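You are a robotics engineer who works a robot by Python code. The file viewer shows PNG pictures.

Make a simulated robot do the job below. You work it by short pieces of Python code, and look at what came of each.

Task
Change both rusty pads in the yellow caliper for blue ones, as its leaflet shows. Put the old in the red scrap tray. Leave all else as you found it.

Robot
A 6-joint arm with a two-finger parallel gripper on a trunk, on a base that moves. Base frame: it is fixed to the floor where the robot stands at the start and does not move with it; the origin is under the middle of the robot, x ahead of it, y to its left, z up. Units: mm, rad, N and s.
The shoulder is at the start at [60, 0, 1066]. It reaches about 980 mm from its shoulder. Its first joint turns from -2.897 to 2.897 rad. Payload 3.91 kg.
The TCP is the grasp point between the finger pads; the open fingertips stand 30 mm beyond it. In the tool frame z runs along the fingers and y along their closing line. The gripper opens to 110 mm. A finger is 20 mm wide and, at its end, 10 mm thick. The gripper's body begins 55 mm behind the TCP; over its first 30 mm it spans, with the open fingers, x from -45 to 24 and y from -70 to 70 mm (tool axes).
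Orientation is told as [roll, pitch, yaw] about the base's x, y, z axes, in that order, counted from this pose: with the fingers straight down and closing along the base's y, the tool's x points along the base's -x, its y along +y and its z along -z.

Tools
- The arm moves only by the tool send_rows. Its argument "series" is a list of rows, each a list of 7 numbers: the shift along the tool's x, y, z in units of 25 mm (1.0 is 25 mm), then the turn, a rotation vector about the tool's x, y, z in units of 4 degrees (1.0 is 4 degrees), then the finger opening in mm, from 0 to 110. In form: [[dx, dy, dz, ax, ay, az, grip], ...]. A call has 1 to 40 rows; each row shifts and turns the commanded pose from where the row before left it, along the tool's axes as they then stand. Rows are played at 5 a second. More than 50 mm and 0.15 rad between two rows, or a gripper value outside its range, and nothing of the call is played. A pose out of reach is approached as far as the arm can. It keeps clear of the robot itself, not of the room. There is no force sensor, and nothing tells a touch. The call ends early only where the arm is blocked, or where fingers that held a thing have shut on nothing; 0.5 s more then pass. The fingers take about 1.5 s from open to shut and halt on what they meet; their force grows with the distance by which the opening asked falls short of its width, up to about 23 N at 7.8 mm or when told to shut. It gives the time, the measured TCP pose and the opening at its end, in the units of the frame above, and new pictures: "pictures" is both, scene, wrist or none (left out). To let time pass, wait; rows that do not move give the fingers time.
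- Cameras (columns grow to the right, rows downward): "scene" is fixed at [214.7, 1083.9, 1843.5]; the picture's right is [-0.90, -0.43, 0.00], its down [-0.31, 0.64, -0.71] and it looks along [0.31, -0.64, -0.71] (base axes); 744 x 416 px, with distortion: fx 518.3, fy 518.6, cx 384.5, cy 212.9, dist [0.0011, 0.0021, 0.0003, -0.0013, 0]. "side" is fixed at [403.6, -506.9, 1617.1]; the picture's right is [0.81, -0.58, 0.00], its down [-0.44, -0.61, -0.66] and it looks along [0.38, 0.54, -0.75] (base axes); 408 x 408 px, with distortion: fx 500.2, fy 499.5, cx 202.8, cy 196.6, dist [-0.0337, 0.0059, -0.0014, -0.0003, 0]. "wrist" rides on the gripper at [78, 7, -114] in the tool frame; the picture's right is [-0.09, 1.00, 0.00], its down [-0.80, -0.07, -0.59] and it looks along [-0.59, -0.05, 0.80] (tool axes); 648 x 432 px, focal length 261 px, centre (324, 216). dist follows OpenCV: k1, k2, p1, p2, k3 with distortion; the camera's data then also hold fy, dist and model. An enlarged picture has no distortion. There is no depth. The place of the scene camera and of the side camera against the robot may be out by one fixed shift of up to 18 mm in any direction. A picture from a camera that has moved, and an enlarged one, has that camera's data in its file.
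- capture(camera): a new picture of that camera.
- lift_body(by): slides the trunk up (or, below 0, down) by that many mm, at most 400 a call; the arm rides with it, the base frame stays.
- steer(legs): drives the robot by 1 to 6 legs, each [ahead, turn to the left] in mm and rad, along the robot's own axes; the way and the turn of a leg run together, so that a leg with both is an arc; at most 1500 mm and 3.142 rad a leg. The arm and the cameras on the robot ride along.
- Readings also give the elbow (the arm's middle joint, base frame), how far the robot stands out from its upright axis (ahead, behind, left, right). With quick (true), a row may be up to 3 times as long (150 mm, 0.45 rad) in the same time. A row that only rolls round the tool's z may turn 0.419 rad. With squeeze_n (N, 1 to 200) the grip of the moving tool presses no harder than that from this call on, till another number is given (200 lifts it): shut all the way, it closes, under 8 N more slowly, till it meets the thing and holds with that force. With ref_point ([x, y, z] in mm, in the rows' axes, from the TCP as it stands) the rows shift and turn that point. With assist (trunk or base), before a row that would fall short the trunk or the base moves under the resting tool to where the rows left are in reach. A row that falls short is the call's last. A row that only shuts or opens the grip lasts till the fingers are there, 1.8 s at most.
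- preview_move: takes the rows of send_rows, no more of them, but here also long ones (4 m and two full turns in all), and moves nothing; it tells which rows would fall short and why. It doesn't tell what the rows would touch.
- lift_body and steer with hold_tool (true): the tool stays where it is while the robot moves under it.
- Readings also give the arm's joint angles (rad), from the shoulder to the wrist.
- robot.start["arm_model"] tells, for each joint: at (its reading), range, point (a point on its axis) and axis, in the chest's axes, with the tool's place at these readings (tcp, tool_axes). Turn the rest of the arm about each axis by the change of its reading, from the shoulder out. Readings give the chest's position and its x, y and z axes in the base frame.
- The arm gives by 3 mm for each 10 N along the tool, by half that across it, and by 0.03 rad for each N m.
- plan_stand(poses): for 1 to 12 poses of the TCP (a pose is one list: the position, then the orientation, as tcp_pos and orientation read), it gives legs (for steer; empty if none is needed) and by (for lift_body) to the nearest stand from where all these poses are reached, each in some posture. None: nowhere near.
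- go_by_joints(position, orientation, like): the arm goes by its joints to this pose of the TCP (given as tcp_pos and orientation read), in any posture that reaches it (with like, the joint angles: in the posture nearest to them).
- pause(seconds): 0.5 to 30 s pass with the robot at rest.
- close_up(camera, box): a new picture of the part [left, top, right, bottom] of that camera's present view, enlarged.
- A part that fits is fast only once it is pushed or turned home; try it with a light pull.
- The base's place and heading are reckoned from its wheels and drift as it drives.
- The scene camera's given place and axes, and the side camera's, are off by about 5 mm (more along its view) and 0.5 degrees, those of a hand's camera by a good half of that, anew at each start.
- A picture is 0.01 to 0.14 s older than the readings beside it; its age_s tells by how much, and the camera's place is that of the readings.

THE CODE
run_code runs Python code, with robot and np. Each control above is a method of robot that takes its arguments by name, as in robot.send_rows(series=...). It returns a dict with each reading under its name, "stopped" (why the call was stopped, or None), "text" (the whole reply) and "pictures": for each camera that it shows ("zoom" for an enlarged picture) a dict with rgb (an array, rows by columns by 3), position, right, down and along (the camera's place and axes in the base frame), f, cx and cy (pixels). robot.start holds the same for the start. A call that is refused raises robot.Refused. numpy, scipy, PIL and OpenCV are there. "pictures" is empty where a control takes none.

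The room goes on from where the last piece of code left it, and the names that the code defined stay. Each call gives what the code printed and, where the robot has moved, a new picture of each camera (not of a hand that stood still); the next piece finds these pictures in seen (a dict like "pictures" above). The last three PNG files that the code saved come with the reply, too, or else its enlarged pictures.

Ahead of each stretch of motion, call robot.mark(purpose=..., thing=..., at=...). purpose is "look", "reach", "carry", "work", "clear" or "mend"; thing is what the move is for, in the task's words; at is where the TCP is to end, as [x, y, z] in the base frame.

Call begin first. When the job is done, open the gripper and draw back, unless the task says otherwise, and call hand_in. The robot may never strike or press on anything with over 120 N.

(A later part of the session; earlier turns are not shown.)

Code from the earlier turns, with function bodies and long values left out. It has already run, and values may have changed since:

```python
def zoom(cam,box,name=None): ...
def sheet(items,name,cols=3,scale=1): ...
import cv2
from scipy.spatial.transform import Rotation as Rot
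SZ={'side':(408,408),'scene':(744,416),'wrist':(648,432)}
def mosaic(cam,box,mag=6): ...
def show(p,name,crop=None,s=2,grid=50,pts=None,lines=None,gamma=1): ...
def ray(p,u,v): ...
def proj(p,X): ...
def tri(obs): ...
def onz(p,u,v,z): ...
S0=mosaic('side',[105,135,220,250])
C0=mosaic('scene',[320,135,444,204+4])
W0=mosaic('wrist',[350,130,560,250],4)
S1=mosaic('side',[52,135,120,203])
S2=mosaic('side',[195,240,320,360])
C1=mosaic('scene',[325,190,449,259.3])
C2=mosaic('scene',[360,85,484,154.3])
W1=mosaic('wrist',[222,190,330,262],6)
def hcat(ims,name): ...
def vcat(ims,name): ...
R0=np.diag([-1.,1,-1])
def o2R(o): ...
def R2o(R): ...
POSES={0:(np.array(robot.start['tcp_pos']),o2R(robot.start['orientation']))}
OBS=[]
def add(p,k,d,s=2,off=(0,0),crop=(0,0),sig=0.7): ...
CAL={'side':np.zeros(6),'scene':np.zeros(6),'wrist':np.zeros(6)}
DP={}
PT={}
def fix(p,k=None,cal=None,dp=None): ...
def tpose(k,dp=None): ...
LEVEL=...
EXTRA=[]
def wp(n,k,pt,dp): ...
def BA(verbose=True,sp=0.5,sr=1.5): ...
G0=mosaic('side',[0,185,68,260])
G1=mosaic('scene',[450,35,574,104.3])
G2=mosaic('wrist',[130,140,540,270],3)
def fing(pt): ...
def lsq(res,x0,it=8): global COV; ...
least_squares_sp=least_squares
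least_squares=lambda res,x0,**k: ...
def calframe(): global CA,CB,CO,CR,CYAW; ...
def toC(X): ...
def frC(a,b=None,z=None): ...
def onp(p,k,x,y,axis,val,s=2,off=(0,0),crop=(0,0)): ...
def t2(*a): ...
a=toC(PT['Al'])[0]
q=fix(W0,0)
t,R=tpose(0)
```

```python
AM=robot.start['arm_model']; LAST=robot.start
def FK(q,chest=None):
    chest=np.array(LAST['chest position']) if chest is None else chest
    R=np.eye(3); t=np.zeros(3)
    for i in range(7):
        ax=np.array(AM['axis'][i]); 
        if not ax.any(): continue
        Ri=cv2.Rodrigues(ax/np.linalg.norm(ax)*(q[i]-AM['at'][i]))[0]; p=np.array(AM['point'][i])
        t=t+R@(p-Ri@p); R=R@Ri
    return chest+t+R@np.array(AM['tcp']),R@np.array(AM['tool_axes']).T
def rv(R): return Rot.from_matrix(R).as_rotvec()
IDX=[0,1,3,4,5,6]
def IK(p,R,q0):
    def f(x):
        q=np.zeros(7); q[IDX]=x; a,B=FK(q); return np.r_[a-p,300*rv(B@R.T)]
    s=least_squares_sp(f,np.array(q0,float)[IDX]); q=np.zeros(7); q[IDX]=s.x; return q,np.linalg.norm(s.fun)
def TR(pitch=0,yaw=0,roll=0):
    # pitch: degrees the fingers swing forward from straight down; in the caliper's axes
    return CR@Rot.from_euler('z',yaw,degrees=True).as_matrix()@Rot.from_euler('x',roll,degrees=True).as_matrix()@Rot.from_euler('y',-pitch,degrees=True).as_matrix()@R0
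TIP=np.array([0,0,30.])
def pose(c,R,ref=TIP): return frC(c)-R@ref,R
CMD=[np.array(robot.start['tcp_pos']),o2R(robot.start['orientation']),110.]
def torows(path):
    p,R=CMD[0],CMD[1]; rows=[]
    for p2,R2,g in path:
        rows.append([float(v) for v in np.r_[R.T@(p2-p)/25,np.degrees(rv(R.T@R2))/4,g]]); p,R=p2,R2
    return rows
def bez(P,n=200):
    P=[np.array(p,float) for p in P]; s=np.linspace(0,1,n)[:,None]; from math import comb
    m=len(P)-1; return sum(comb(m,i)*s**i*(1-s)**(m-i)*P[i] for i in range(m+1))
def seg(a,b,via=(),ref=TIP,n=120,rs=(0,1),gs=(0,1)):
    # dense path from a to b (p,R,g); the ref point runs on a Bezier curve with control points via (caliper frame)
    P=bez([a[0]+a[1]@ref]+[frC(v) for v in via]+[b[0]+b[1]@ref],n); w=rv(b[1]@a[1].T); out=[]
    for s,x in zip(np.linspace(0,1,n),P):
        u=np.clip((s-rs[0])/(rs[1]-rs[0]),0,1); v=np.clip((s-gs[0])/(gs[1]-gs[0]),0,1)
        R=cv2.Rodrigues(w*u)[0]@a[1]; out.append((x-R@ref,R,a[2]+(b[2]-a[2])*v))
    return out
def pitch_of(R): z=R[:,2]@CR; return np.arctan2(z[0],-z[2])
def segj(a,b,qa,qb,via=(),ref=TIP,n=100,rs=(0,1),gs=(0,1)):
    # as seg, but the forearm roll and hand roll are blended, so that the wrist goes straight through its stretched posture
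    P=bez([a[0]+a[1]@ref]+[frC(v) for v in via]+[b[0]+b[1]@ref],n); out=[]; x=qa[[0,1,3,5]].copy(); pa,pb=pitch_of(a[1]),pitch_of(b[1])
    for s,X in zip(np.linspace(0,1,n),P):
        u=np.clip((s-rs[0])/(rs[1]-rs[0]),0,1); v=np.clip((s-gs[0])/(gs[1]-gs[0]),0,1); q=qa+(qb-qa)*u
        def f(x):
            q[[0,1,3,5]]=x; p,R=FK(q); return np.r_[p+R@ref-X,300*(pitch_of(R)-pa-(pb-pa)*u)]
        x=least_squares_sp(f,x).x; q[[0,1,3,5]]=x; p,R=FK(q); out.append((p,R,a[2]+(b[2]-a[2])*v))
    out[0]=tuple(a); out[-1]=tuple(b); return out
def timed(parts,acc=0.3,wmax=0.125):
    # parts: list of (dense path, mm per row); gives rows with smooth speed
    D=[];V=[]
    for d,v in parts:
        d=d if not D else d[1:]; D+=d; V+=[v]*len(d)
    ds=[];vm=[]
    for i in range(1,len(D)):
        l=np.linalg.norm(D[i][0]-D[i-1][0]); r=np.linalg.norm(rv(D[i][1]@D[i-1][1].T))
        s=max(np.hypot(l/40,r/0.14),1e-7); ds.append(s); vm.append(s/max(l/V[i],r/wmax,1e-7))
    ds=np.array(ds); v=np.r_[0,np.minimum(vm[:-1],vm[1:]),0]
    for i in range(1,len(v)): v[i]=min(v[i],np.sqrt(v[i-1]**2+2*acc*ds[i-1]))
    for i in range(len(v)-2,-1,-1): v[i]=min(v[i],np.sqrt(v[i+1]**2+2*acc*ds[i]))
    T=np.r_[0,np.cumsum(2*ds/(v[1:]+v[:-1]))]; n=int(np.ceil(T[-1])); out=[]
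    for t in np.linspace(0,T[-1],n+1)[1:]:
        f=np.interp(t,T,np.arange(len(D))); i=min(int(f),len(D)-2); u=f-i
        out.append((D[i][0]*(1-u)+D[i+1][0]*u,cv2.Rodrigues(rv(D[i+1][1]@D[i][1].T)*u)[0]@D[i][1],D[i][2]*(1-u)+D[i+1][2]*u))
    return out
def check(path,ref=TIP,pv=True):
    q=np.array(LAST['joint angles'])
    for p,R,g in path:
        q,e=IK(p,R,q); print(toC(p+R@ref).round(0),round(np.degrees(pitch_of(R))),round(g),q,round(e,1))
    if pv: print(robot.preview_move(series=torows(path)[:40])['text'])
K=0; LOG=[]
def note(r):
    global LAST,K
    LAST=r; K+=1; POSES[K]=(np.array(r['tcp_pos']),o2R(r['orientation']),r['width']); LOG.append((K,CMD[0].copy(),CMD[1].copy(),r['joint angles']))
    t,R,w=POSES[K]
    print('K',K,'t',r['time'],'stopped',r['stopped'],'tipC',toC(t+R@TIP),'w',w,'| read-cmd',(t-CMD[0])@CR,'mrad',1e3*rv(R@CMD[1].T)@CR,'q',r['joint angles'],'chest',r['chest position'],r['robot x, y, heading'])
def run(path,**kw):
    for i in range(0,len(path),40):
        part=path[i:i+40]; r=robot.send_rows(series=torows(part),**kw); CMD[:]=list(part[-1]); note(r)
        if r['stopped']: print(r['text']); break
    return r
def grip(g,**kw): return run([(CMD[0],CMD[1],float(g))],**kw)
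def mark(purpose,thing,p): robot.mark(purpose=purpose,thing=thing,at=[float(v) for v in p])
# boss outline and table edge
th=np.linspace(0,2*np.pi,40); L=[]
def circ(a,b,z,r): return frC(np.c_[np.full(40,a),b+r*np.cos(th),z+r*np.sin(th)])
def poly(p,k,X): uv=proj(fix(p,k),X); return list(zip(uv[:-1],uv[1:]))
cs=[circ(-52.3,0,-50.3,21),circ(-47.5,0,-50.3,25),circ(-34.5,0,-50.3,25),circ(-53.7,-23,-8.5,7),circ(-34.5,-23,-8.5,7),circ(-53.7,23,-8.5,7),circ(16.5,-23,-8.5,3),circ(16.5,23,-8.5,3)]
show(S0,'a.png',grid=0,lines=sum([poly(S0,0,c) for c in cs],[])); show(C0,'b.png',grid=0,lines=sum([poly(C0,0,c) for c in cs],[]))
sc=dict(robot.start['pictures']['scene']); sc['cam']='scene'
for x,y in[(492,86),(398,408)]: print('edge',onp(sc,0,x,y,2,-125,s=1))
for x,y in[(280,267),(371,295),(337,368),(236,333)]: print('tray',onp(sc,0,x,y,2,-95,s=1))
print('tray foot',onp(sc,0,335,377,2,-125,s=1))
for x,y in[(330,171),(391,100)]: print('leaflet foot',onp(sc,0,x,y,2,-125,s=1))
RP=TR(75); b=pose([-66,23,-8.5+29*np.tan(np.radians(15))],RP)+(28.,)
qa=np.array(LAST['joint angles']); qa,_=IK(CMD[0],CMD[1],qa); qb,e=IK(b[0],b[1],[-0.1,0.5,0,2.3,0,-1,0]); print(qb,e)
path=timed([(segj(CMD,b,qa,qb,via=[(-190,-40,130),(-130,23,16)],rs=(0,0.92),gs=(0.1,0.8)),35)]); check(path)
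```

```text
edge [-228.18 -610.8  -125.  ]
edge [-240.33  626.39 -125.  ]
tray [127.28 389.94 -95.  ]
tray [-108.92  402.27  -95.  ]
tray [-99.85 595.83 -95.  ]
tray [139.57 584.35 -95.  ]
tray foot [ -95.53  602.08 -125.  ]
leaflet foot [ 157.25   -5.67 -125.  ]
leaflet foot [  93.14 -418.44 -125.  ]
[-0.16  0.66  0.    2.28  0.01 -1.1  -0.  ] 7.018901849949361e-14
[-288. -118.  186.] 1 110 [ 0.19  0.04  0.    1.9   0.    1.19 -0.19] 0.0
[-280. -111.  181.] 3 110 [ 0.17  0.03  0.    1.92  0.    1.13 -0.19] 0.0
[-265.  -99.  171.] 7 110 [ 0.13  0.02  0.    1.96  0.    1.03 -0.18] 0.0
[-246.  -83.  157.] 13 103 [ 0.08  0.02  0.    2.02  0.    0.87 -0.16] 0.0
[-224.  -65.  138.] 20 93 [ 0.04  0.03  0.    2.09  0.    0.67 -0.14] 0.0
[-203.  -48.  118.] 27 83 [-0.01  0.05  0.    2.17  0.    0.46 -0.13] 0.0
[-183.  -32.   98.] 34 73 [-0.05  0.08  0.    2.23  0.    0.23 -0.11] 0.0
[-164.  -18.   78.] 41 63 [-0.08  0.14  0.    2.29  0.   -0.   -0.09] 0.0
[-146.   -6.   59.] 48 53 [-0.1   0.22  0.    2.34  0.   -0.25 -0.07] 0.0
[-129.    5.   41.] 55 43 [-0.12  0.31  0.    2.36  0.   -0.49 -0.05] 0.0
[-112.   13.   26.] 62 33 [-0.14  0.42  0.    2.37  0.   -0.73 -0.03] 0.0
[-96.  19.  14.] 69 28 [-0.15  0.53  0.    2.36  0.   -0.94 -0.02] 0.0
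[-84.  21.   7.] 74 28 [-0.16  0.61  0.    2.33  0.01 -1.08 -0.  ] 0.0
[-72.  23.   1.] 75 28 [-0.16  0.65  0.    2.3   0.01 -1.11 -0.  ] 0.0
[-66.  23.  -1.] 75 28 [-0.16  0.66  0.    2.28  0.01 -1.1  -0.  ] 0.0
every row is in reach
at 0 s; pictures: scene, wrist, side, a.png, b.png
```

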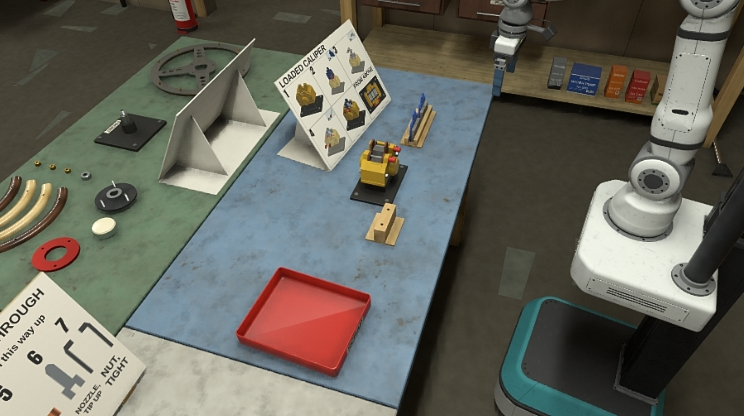

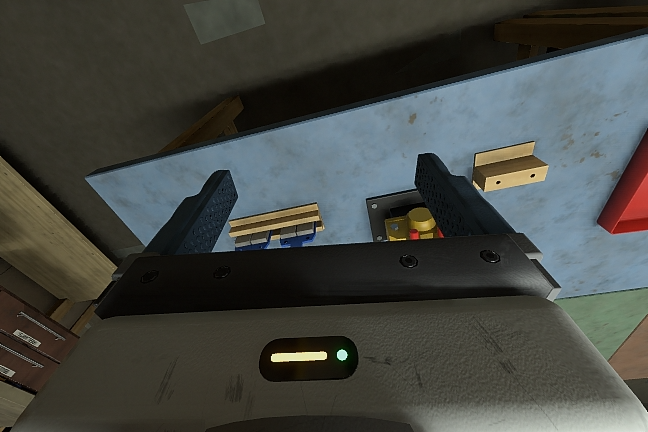

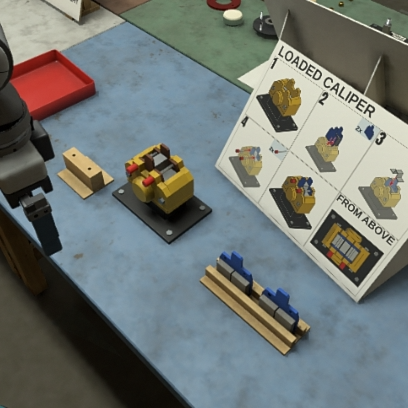

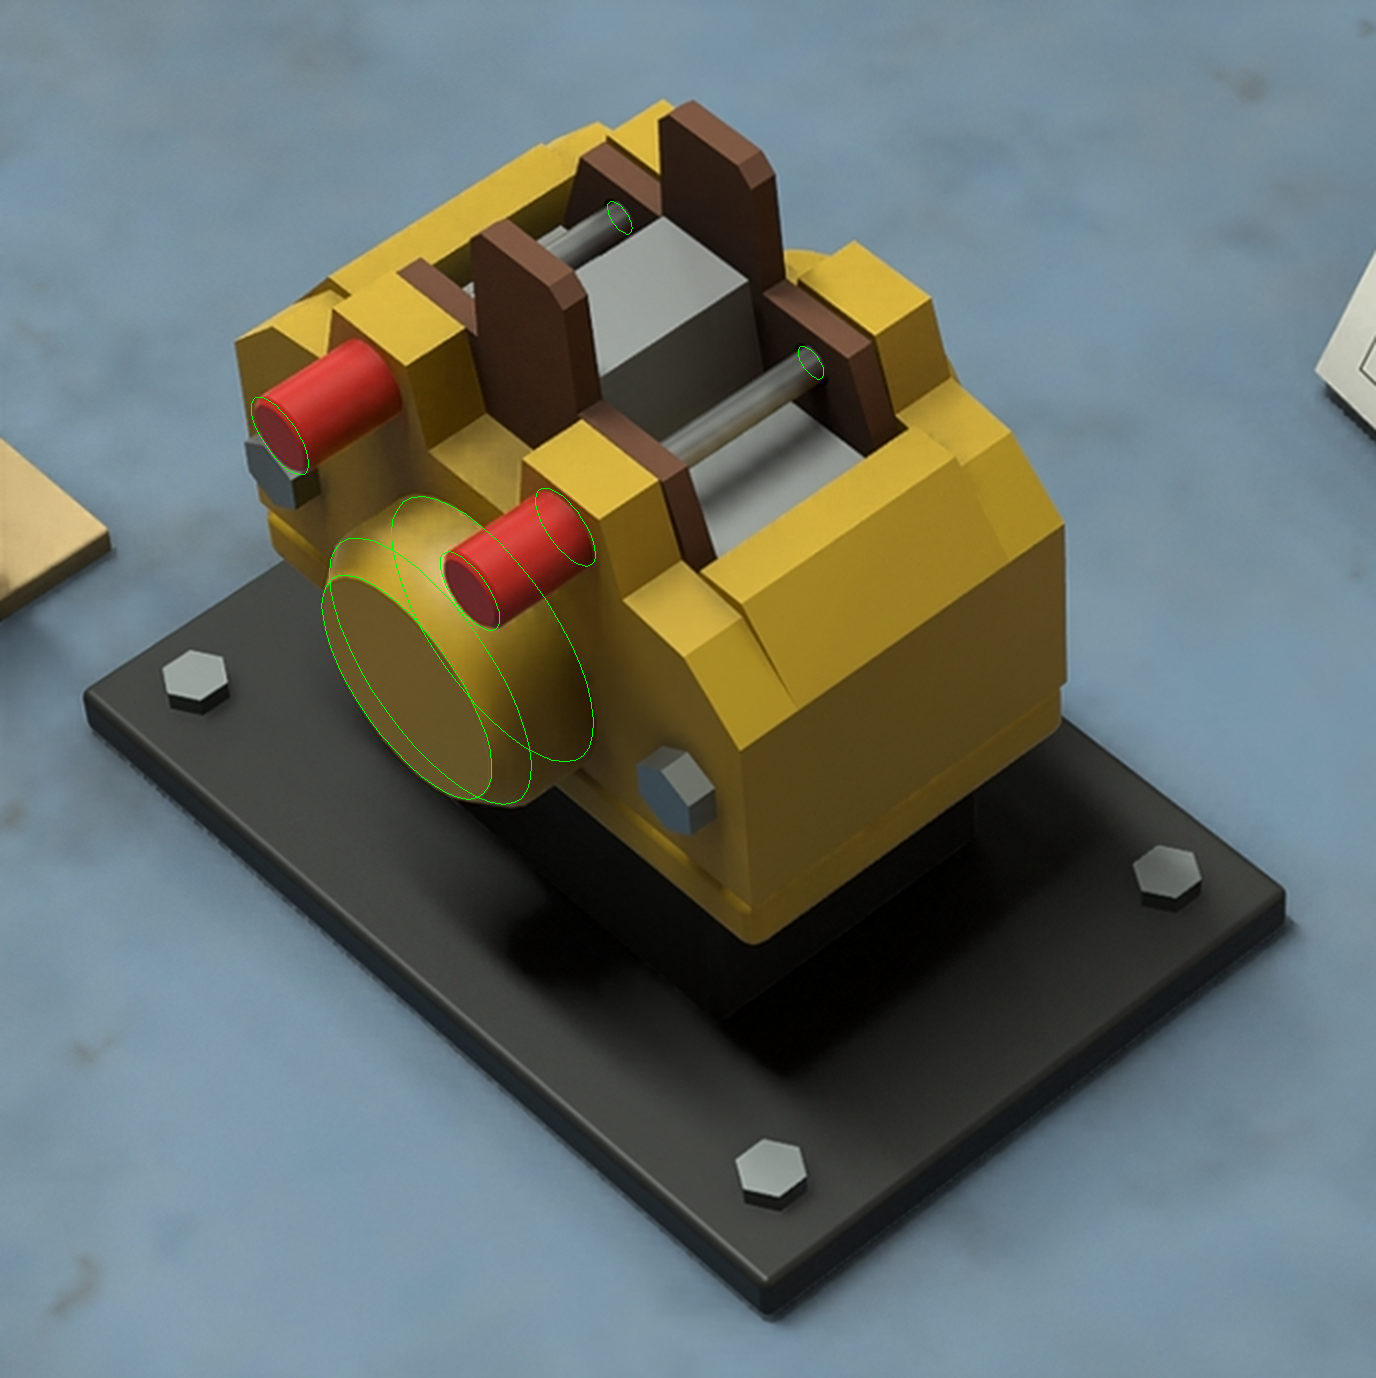

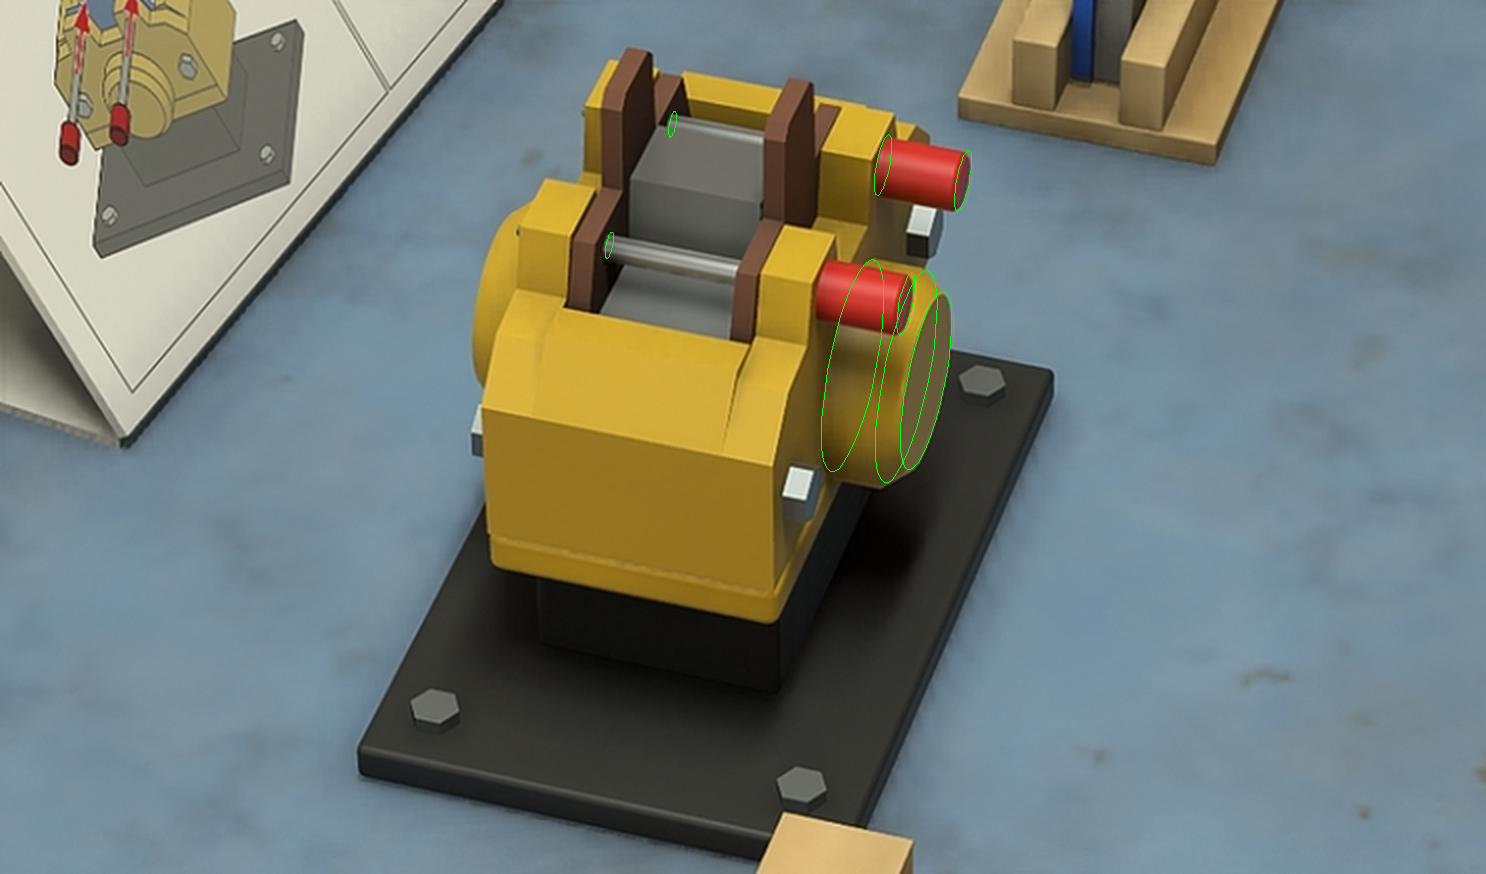

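```python
mark('reach','left pin of the caliper',pose([-39,23,-8.5],RP)[0])
r=run(path)
S3=mosaic('side',[60,130,200,240]); C3=mosaic('scene',[355,125,479,194.3]); W3=mosaic('wrist',[216,110,432,254],3)
show(S3,'a.png',grid=0,gamma=0.8); show(C3,'b.png',grid=0,gamma=0.8); show(W3,'c.png',grid=0,gamma=0.8)
```

```text
K 1 t 3.4 stopped None tipC [-66.59  22.89  -1.24] w 28.5 | read-cmd [-0.55 -0.14 -0.37] mrad [2.37 4.99 0.61] q [-0.161, 0.653, 0.0, 2.278, 0.009, -1.094, 0.0] chest [0.4, 0.7, 1065.6] [-0.5, 0.0, -0.002]
at 3 s; pictures: scene, wrist, side, a.png, b.png, c.png
```

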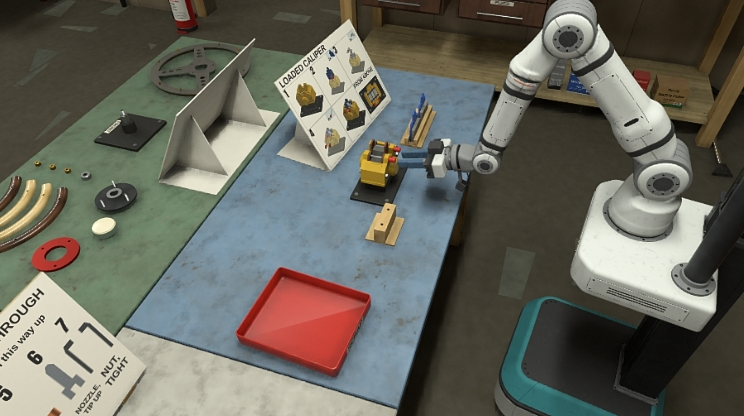

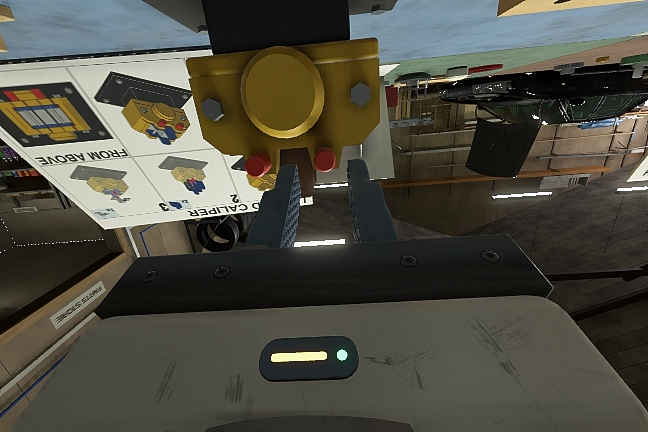

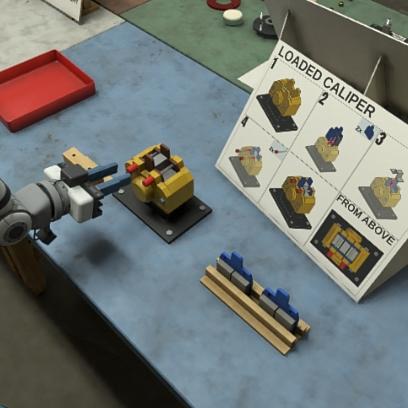

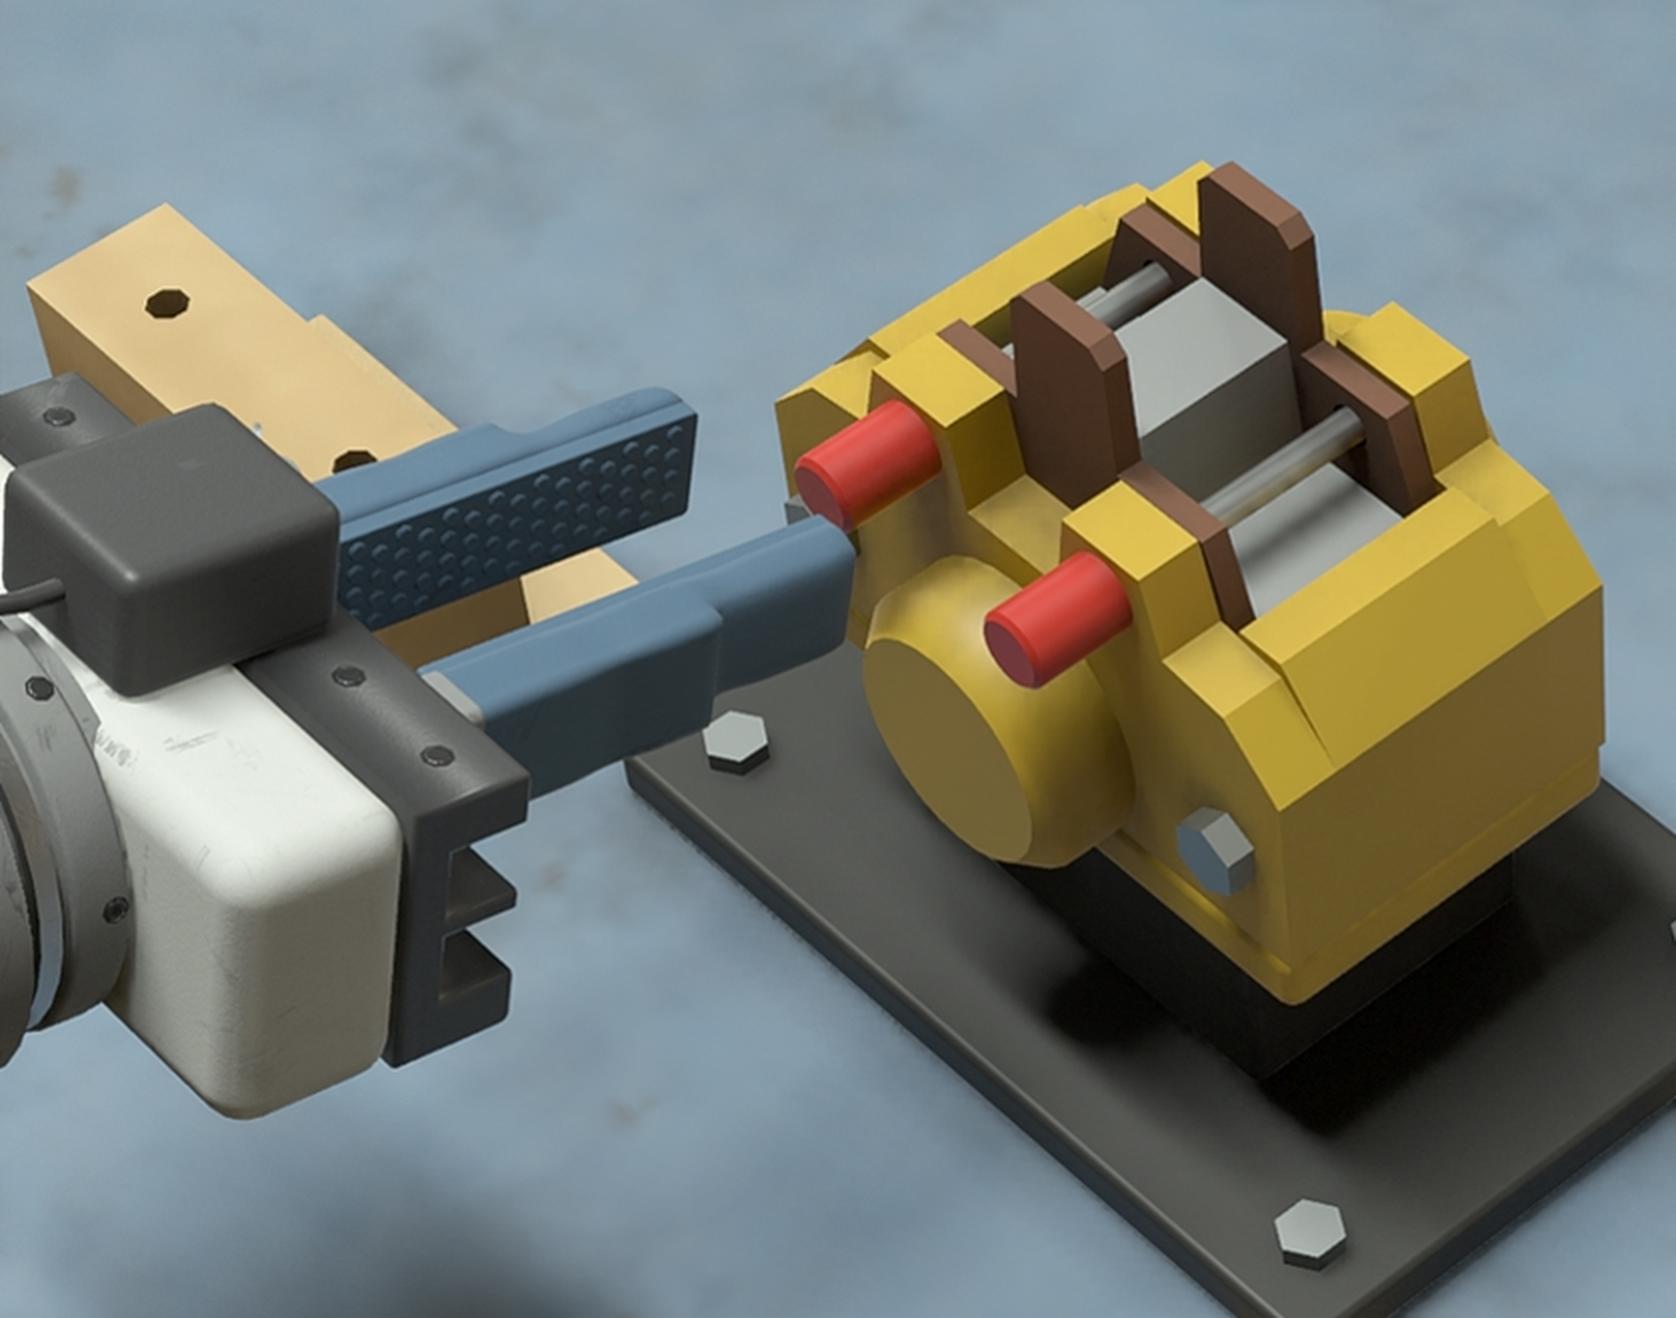

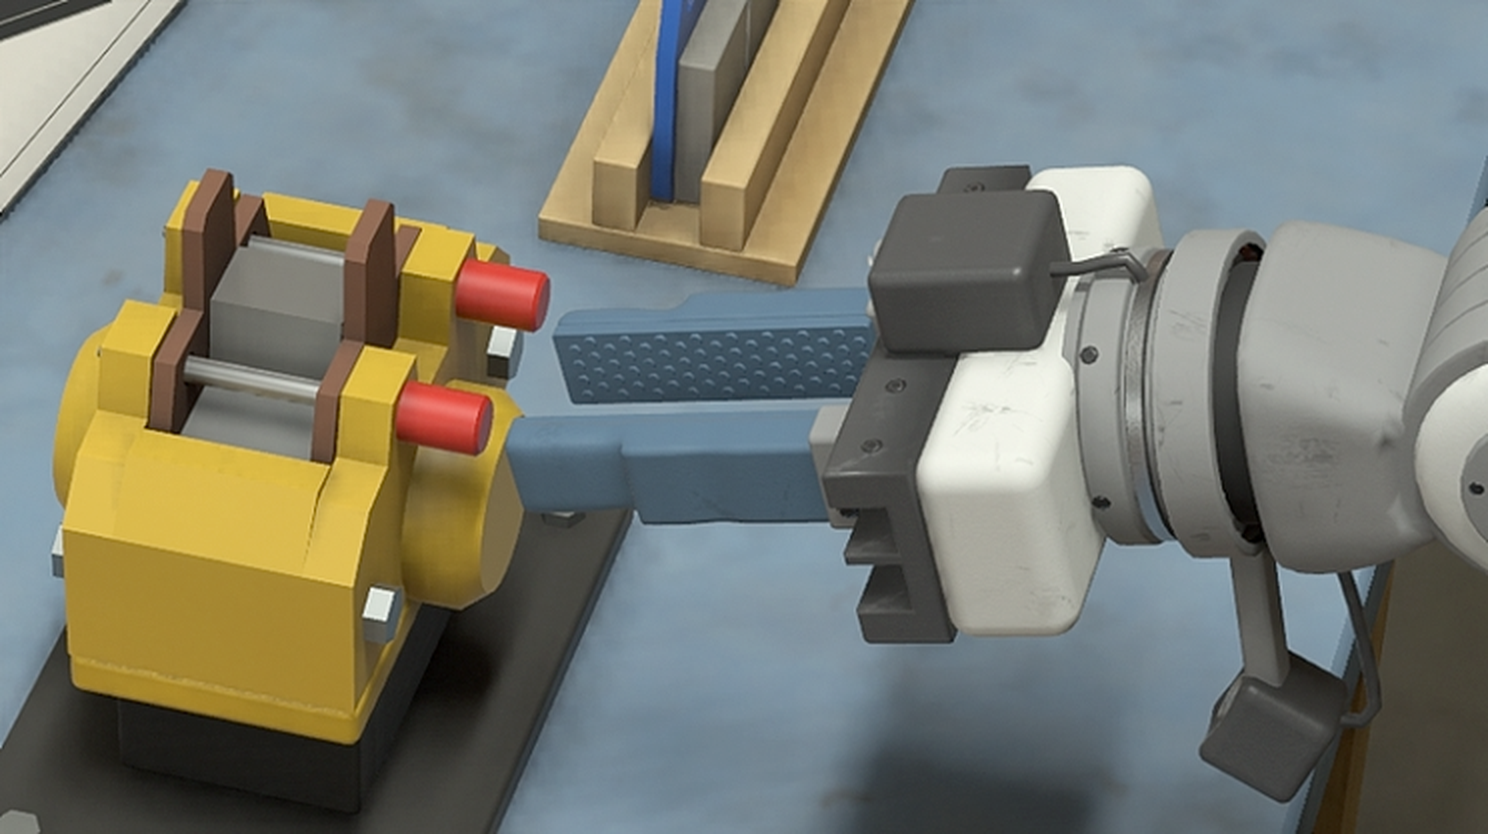

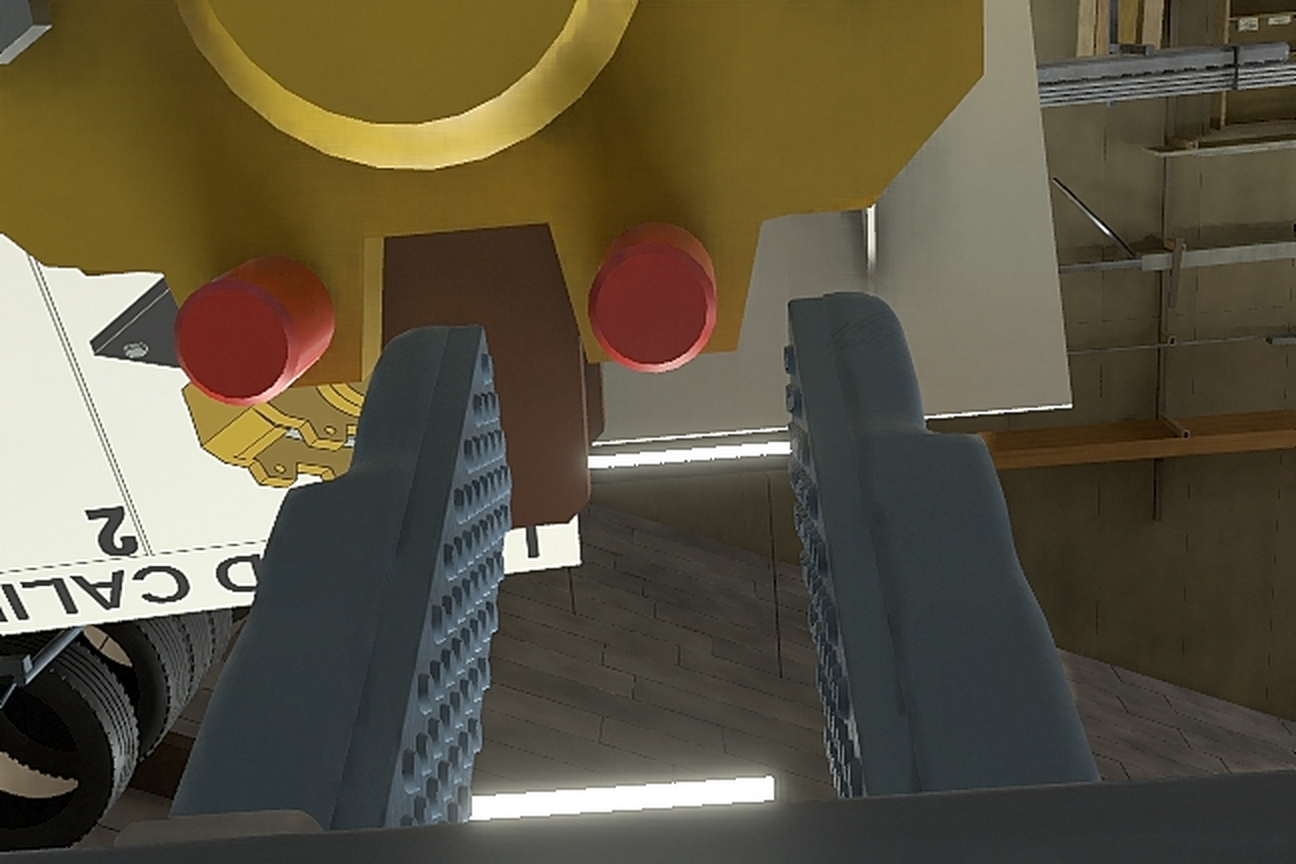

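```python
add(S3,1,{'T+tm':(698,412),'T+tp':(688,511),'Tb1':(58,416),'Tb3':(347,676),'Tb4':(437,756)})
add(C3,1,{'T-tm':(552,336),'T-tp':(572,404),'Tb1':(872,446),'Tb2':(896,385),'Tb4':(975,188)})
add(W3,1,{'pinL0':(651,307),'pinR0':(232,341),'NLnl':(737,350),'NLnr':(589,362),'NRnl':(362,381),'T-tp':(481,325),'T+tp':(789,300)},sig=1)
for n,y in(('Tb1',50),('Tb2',27),('Tb3',-27),('Tb4',-50)): PT[n]=np.array([-22.,y,-62])
EXTRA.append(lambda pt: np.r_[pt['Tb1']-pt['Tb4']*[1,-1,1],pt['Tb2']-pt['Tb3']*[1,-1,1],(pt['Tb1']-pt['Tb2'])[[0,2]]]/0.05)
old=CO.copy(); BA(sr=2.5); calframe(); print(CO,CO-old,np.degrees(CYAW))
for n in sorted(PT): print(n,toC(PT[n]) if n[0]!='T' else PT[n],end='; ')
t,R=tpose(1); print('\ntip',toC(t+R@TIP),'cmd',toC(CMD[0]+CMD[1]@TIP),1e3*rv(R@TR(75).T)@CR)
```

```text
rms 0.7994929316319188
{'side': array([ 7.5 , -2.98, -5.5 , -2.24,  3.56, -2.25]), 'scene': array([  8.04,  -9.85,  -5.5 , -11.9 , -11.61,  -2.13]), 'wrist': array([ 0.51,  2.24,  3.64, -5.92, -5.47, -0.72])}
{0: array([-0.21,  0.35,  0.2 , -0.79,  0.59,  0.77]), 1: array([ 0.19, -0.34, -0.19,  0.49,  0.43,  0.67])}
bad wrist 0 T+tp [-2.97  1.06]
bad wrist 1 T-tp [ 5.08 -0.79]
bad wrist 1 T+tp [ 4.76 -0.85]
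[735.65  83.49 946.16] [-0.04  0.12  0.53] 8.799053589461595
Al [ -37.67 -216.62  -60.53]; Ar [ -37.61 -262.63  -60.53]; Bl [ -37.63 -316.61  -60.54]; Br [ -37.54 -362.45  -60.5 ]; FLfl [34.46 31.92  0.01]; FLfr [34.56 14.71 -0.  ]; FLnl [22.49 31.75  0.03]; FLnr [22.76 14.11 -0.  ]; FRfl [ 34.41 -14.2   -0.  ]; FRfr [ 34.58 -31.98  -0.  ]; FRnl [ 22.11 -14.54  -0.  ]; FRnr [ 22.27 -32.1   -0.  ]; KBnl [ -85.14  219.56 -121.21]; KBnr [ -84.84  120.28 -121.24]; Kfl [-55.16 219.73 -77.22]; Kfr [-55.15 119.94 -77.22]; Knl [-84.93 219.56 -77.22]; Knr [-84.99 119.77 -77.23]; NLfl [-22.83  32.37  -0.  ]; NLfr [-22.3   14.08  -0.06]; NLnl [-34.39  31.41  -0.01]; NLnr [-34.44  13.8    0.01]; NRfl [-22.41 -14.01   0.01]; NRfr [-22.27 -31.5   -0.06]; NRnl [-34.73 -14.16   0.05]; NRnr [-34.67 -31.74  -0.01]; Rnl [ -74.69 -190.05 -119.87]; Rnr [ -74.64 -389.22 -119.86]; T+sm [ -5.48  16.55 -49.54]; T+sp [  5.48  16.55 -49.54]; T+tm [-9.65  0.67 29.88]; T+tp [ 9.68  0.61 29.9 ]; T-sm [ -5.48 -16.54 -49.55]; T-sp [  5.47 -16.56 -49.54]; T-tm [-9.68 -0.55 29.93]; T-tp [ 9.68 -0.68 29.86]; Tb1 [-23.24  45.93 -64.46]; Tb2 [-23.24  25.03 -64.46]; Tb3 [-23.23 -25.03 -64.47]; Tb4 [-23.24 -45.93 -64.47]; bFL [  45.13   75.47 -113.1 ]; bFR [  44.79  -74.96 -113.11]; bNL [ -45.01   74.95 -113.1 ]; bNR [ -44.96  -74.63 -113.1 ]; hL [-69.98 197.7  -77.2 ]; hR [-70.03 141.91 -77.22]; pinL0 [-53.64  22.93  -8.86]; pinR0 [-53.58 -22.93  -8.95]; spfl [15.31  9.9   1.45]; spfr [15.57 -9.98  1.16]; 
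tip [-66.42  22.46  -1.97] cmd [-65.96  22.91  -1.26] [2.92 5.34 0.78]
at 3 s; pictures: none, as the robot has not moved
```

```python
for p in(G2,W3,W0,W1): print(p['f'],p['cx'],p['cy'],p['rgb'].shape)
for p,k in((G2,0),(W3,1)):
    t,R,w=POSES[k]; print((p['position']-t)@R,np.round(np.stack([p['right'],p['down'],p['along']])@R,4).tolist())
for o in OBS:
    if o[2][0]=='T' or o[0]['cam']=='wrist': print(o[0]['cam'],o[1],o[2],proj(fix(o[0],o[1]),wp(o[2],o[1],PT,DP))-o[3:5])
```

```text
782.6 582.0 249.0 (430, 1229, 3)
782.6 324.0 318.0 (432, 648, 3)
1043.4 -104.0 344.0 (479, 839, 3)
1565.1 612.0 156.0 (432, 648, 3)
[  79.51    8.33 -113.59] [[-0.087, 0.9962, 0.0008], [-0.8021, -0.0696, -0.5932], [-0.5909, -0.0523, 0.805]]
[  78.68    7.51 -111.44] [[-0.0888, 0.996, 0.0042], [-0.8009, -0.0689, -0.5948], [-0.5922, -0.0563, 0.8038]]
wrist 0 bNR [0.31 0.52]
wrist 0 bFR [0.28 0.66]
wrist 0 pinR0 [-0.3   0.29]
wrist 0 Knr [-0.06  0.46]
wrist 0 Knl [ 0.07 -0.04]
wrist 0 Kfl [ 0.04 -0.09]
wrist 0 Kfr [-0.43 -0.19]
wrist 0 hR [0.22 0.1 ]
wrist 0 hL [0.36 0.27]
wrist 0 KBnr [ 0.47 -0.4 ]
wrist 0 KBnl [-0.44 -1.01]
wrist 0 Al [-0.27  0.25]
wrist 0 Ar [-0.27  0.7 ]
wrist 0 Bl [0.13 0.37]
wrist 0 Rnl [-0.57 -0.68]
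wrist 0 Rnr [ 0.46 -0.87]
wrist 0 T+tp [-2.97  1.06]
wrist 0 T+tm [-2.23 -0.21]
wrist 0 T-tp [-1.47 -0.01]
wrist 0 T-tm [-1.17  0.54]
side 0 T-sp [-0.13 -0.14]
side 0 T-sm [0.14 0.32]
scene 0 T+sm [ 0.32 -0.03]
scene 0 T+sp [ 0.24 -0.16]
scene 0 T-tm [ 0.44 -0.73]
scene 0 T-tp [-1.14  0.23]
side 1 T+tm [-0.38 -0.62]
side 1 T+tp [-0.84  0.02]
side 1 Tb1 [-0.41 -0.06]
side 1 Tb3 [ 0.19 -0.39]
side 1 Tb4 [ 0.15 -0.26]
scene 1 T-tm [-0.73  0.02]
scene 1 T-tp [-0.34  0.28]
scene 1 Tb1 [0.24 0.15]
scene 1 Tb2 [0.27 0.34]
scene 1 Tb4 [-0.22  0.52]
wrist 1 pinL0 [2.24 0.54]
wrist 1 pinR0 [0.4  0.85]
wrist 1 NLnl [ 0.09 -0.7 ]
wrist 1 NLnr [ 0.83 -0.54]
wrist 1 NRnl [-0.49 -0.16]
wrist 1 T-tp [ 5.08 -0.79]
wrist 1 T+tp [ 4.76 -0.85]
at 3 s; pictures: none, as the robot has not moved
```

```python
HEp=np.array([78.3,7.2,-113.7]); u,_,vt=np.linalg.svd(np.array([[-0.0875,0.9962,0.001],[-0.8016,-0.0695,-0.5938],[-0.5914,-0.0533,0.8046]]).T); HER=u@vt
def fix(p,k=None,cal=None,dp=None):
    cal=CAL if cal is None else cal; dp=DP if dp is None else dp
    c=cal[p['cam']]; q=dict(p)
    if p['cam']=='wrist':
        t,R=tpose(k,dp); pos=t+R@(HEp+c[:3]); A=R@HER@cv2.Rodrigues(c[3:]*1e-3)[0]
    else:
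        A=np.stack([p['right'],p['down'],p['along']],1)@cv2.Rodrigues(c[3:]*1e-3)[0]; pos=p['position']+c[:3]
    q.update(position=pos,right=A[:,0],down=A[:,1],along=A[:,2]); return q
W4=mosaic('wrist',[180,0,400,146],3)
old=CO.copy(); BA(sp=0.8,sr=2.5); calframe(); print(CO,CO-old,np.degrees(CYAW))
for n in sorted(PT): print(n,toC(PT[n]) if n[0]!='T' else PT[n],end='; ')
t,R=tpose(1); print('\ntip',toC(t+R@TIP),'cmd',toC(CMD[0]+CMD[1]@TIP),1e3*rv(R@TR(75).T)@CR)
show(W4,'a.png',grid=0,gamma=0.8)
```

```text
rms 0.5429155172895538
{'side': array([ 8.19, -3.97, -5.04, -2.12,  2.2 , -2.43]), 'scene': array([  7.94,  -7.91,  -4.54, -11.88, -11.01,  -3.42]), 'wrist': array([-2.8 ,  0.63,  1.23, -3.9 , -3.36, -1.19])}
{0: array([-0.2 ,  0.34,  0.39, -1.07,  0.39,  1.02]), 1: array([ 0.15, -0.3 , -0.36, -0.23,  0.13, -1.32])}
[735.66  83.99 945.95] [ 0.01  0.5  -0.22] 8.821996429536423
Al [ -37.77 -217.06  -60.44]; Ar [ -37.7  -263.1   -60.44]; Bl [ -37.71 -317.13  -60.45]; Br [ -37.61 -363.01  -60.41]; FLfl [34.47 31.92  0.01]; FLfr [34.58 14.68 -0.  ]; FLnl [22.5  31.75  0.03]; FLnr [22.77 14.06 -0.  ]; FRfl [ 34.44 -14.27  -0.  ]; FRfr [ 34.6  -32.09  -0.  ]; FRnl [ 22.13 -14.61  -0.  ]; FRnr [ 22.29 -32.21  -0.  ]; KBnl [ -85.47  219.82 -121.17]; KBnr [ -85.14  120.35 -121.2 ]; Kfl [-55.4  220.01 -77.16]; Kfr [-55.36 120.02 -77.17]; Knl [-85.21 219.83 -77.16]; Knr [-85.23 119.84 -77.17]; NLfl [-22.86  32.29  -0.  ]; NLfr [-22.33  14.03  -0.05]; NLnl [-34.39  31.73  -0.03]; NLnr [-34.44  13.98   0.  ]; NRfl [-22.44 -14.11   0.02]; NRfr [-22.3  -31.64  -0.06]; NRnl [-34.75 -14.19   0.05]; NRnr [-34.71 -31.88  -0.01]; Rnl [ -74.9  -190.44 -119.79]; Rnr [ -74.77 -389.77 -119.78]; T+sm [ -5.48  17.41 -50.14]; T+sp [  5.47  17.41 -50.14]; T+tm [-9.72  0.84 29.86]; T+tp [ 9.73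  0.84 29.89]; T-sm [ -5.48 -17.4  -50.15]; T-sp [  5.47 -17.41 -50.14]; T-tm [-9.71 -0.8  29.92]; T-tp [ 9.74 -0.89 29.84]; Tb1 [-23.39  46.04 -64.55]; Tb2 [-23.39  25.08 -64.55]; Tb3 [-23.38 -25.08 -64.55]; Tb4 [-23.39 -46.05 -64.55]; bFL [  44.94   75.64 -113.09]; bFR [  44.68  -75.14 -113.1 ]; bNL [ -45.23   74.98 -113.09]; bNR [ -45.14  -74.84 -113.09]; hL [-70.23 197.94 -77.15]; hR [-70.26 142.02 -77.17]; pinL0 [-53.67  23.15  -8.91]; pinR0 [-53.65 -23.14  -8.91]; spfl [15.31  9.85  1.46]; spfr [ 15.57 -10.06   1.18]; 
tip [-66.53  21.98  -1.92] cmd [-66.04  22.44  -1.04] [ 2.17  5.15 -1.61]
at 3 s; pictures: a.png
```

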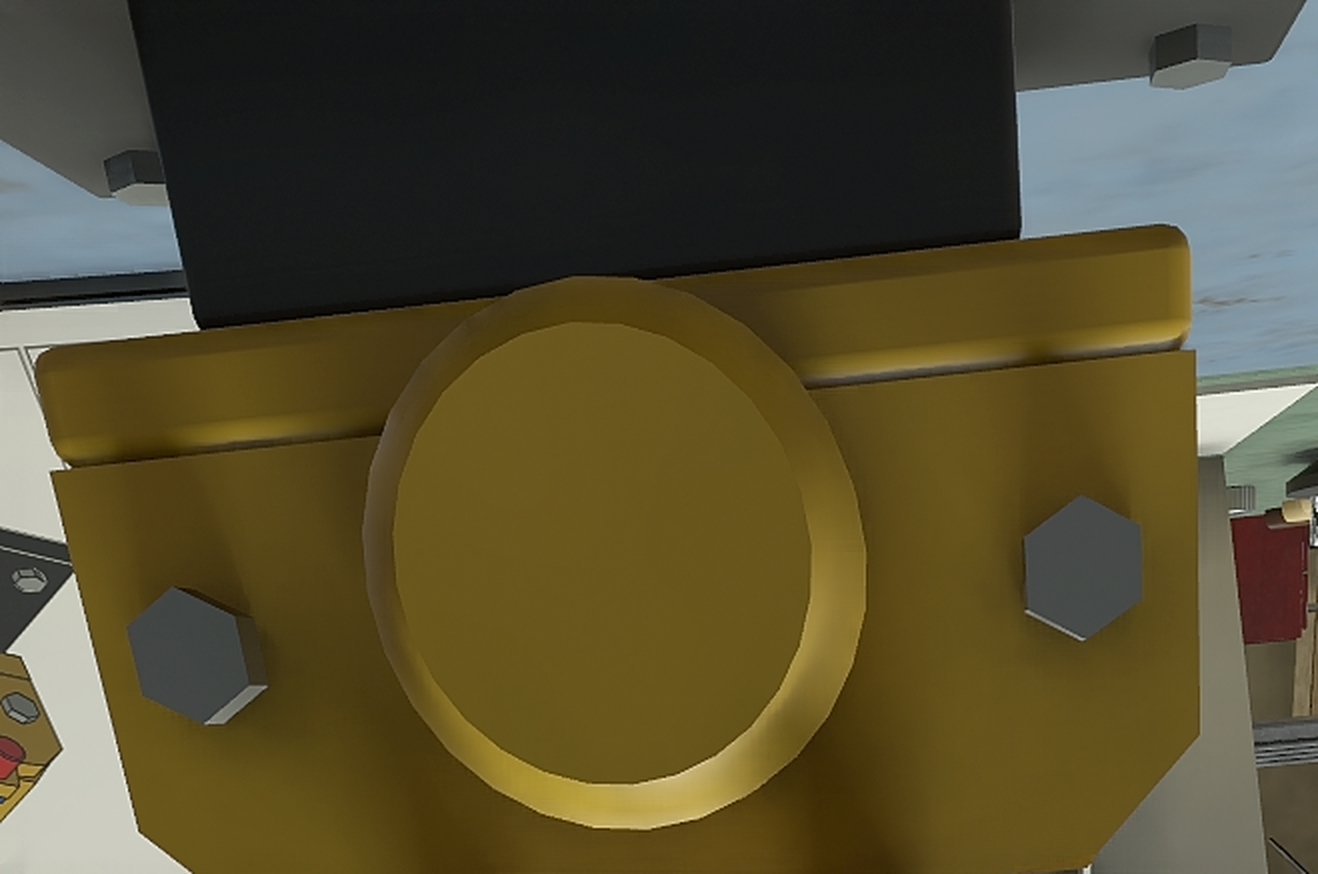

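```python
add(W4,1,dict(bFL=(1189,73),WbR=(51,472),WsR=(139,831),WsL=(1199,735),sbR=(189,657)))
add(S0,0,dict(WsR=(742,751),WsL=(235,342),sbR=(665,792),WbR=(755,905))); add(C0,0,dict(WsL=(773,465))); add(W0,0,dict(sbR=(353,771)))
LEVEL.append(['WsR','WsL'])
BA(sp=0.8,sr=2.5); calframe(); print(CO,np.degrees(CYAW),toC(PT['pinL0']),toC(PT['pinR0']))
t,R=tpose(1); ERRP=toC(t+R@TIP)-toC(CMD[0]+CMD[1]@TIP); print(ERRP,1e3*rv(R@TR(75).T)@CR)
RP=TR(75)
b=pose(np.array([-39,23.1,-8.9])-ERRP,RP)+(24.,)
run(timed([(seg(CMD,b),10)]))
grip(0)
def look(sb=None,cb=None,wb=(270,130,378,202),X=None,gamma=0.8,name='a.png',lines=None):
    global VS,VC,VW
    X=CMD[0]+CMD[1]@TIP if X is None else frC(X)
    out=[]
    for cam in('side','scene'):
        p=dict(robot.start['pictures'][cam]); p['cam']=cam; u,v=proj(fix(p),X); W,H=SZ[cam]
        out.append(mosaic(cam,[u-W/12+.01,v-H/12+.01,u+W/12-.01,v+H/12-.01]))
    VS,VC=out; VW=mosaic('wrist',wb,648/(wb[2]-wb[0])-1e-6)
    redraw(lines,gamma,name)
def redraw(lines=None,gamma=0.8,name='a.png'):
    L=lambda p: None if lines is None else sum([poly(p,K,c) for c in lines],[])
    hcat([show(VS,None,grid=0,gamma=gamma,lines=L(VS)),show(VC,None,crop=(168,0,576,416),grid=0,gamma=gamma,lines=L(VC))],name)
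    show(VW,'w.png',grid=0,gamma=gamma,lines=L(VW))
look()
```

```text
rms 0.5871013785669892
{'side': array([ 7.61, -4.17, -4.33, -2.19,  2.95, -2.63]), 'scene': array([  7.06,  -8.06,  -3.74, -12.16, -11.82,  -2.78]), 'wrist': array([-2.84,  0.57,  1.4 , -4.  , -3.12, -0.77])}
{0: array([-0.35,  0.36,  0.39, -1.5 , -0.19,  0.95]), 1: array([ 0.3 , -0.32, -0.37, -0.21,  0.29, -1.01])}
bad side 0 sbR [0.95 3.22]
[735.94  83.95 945.92] 8.745669884963027 [-53.75  23.11  -8.92] [-53.66 -23.16  -8.95]
[-0.34 -0.5  -0.89] [2.21 5.3  0.04]
K 2 t 4.5 stopped None tipC [-39.46  23.92  -8.23] w 24.6 | read-cmd [-0.76  0.33 -0.07] mrad [ 1.85  4.99 -0.88] q [-0.164, 0.696, 0.0, 2.192, 0.014, -1.049, -0.002] chest [0.5, 0.7, 1065.6] [-0.5, 0.0, -0.002]
K 3 t 5.3 stopped None tipC [-39.42  23.48  -8.43] w 12.6 | read-cmd [-0.72 -0.08 -0.27] mrad [ 1.59  4.99 -1.85] q [-0.164, 0.696, 0.0, 2.19, 0.014, -1.049, -0.002] chest [0.4, 0.6, 1065.6] [-0.5, 0.0, -0.002]
at 5 s; pictures: scene, wrist, side, a.png, w.png
```

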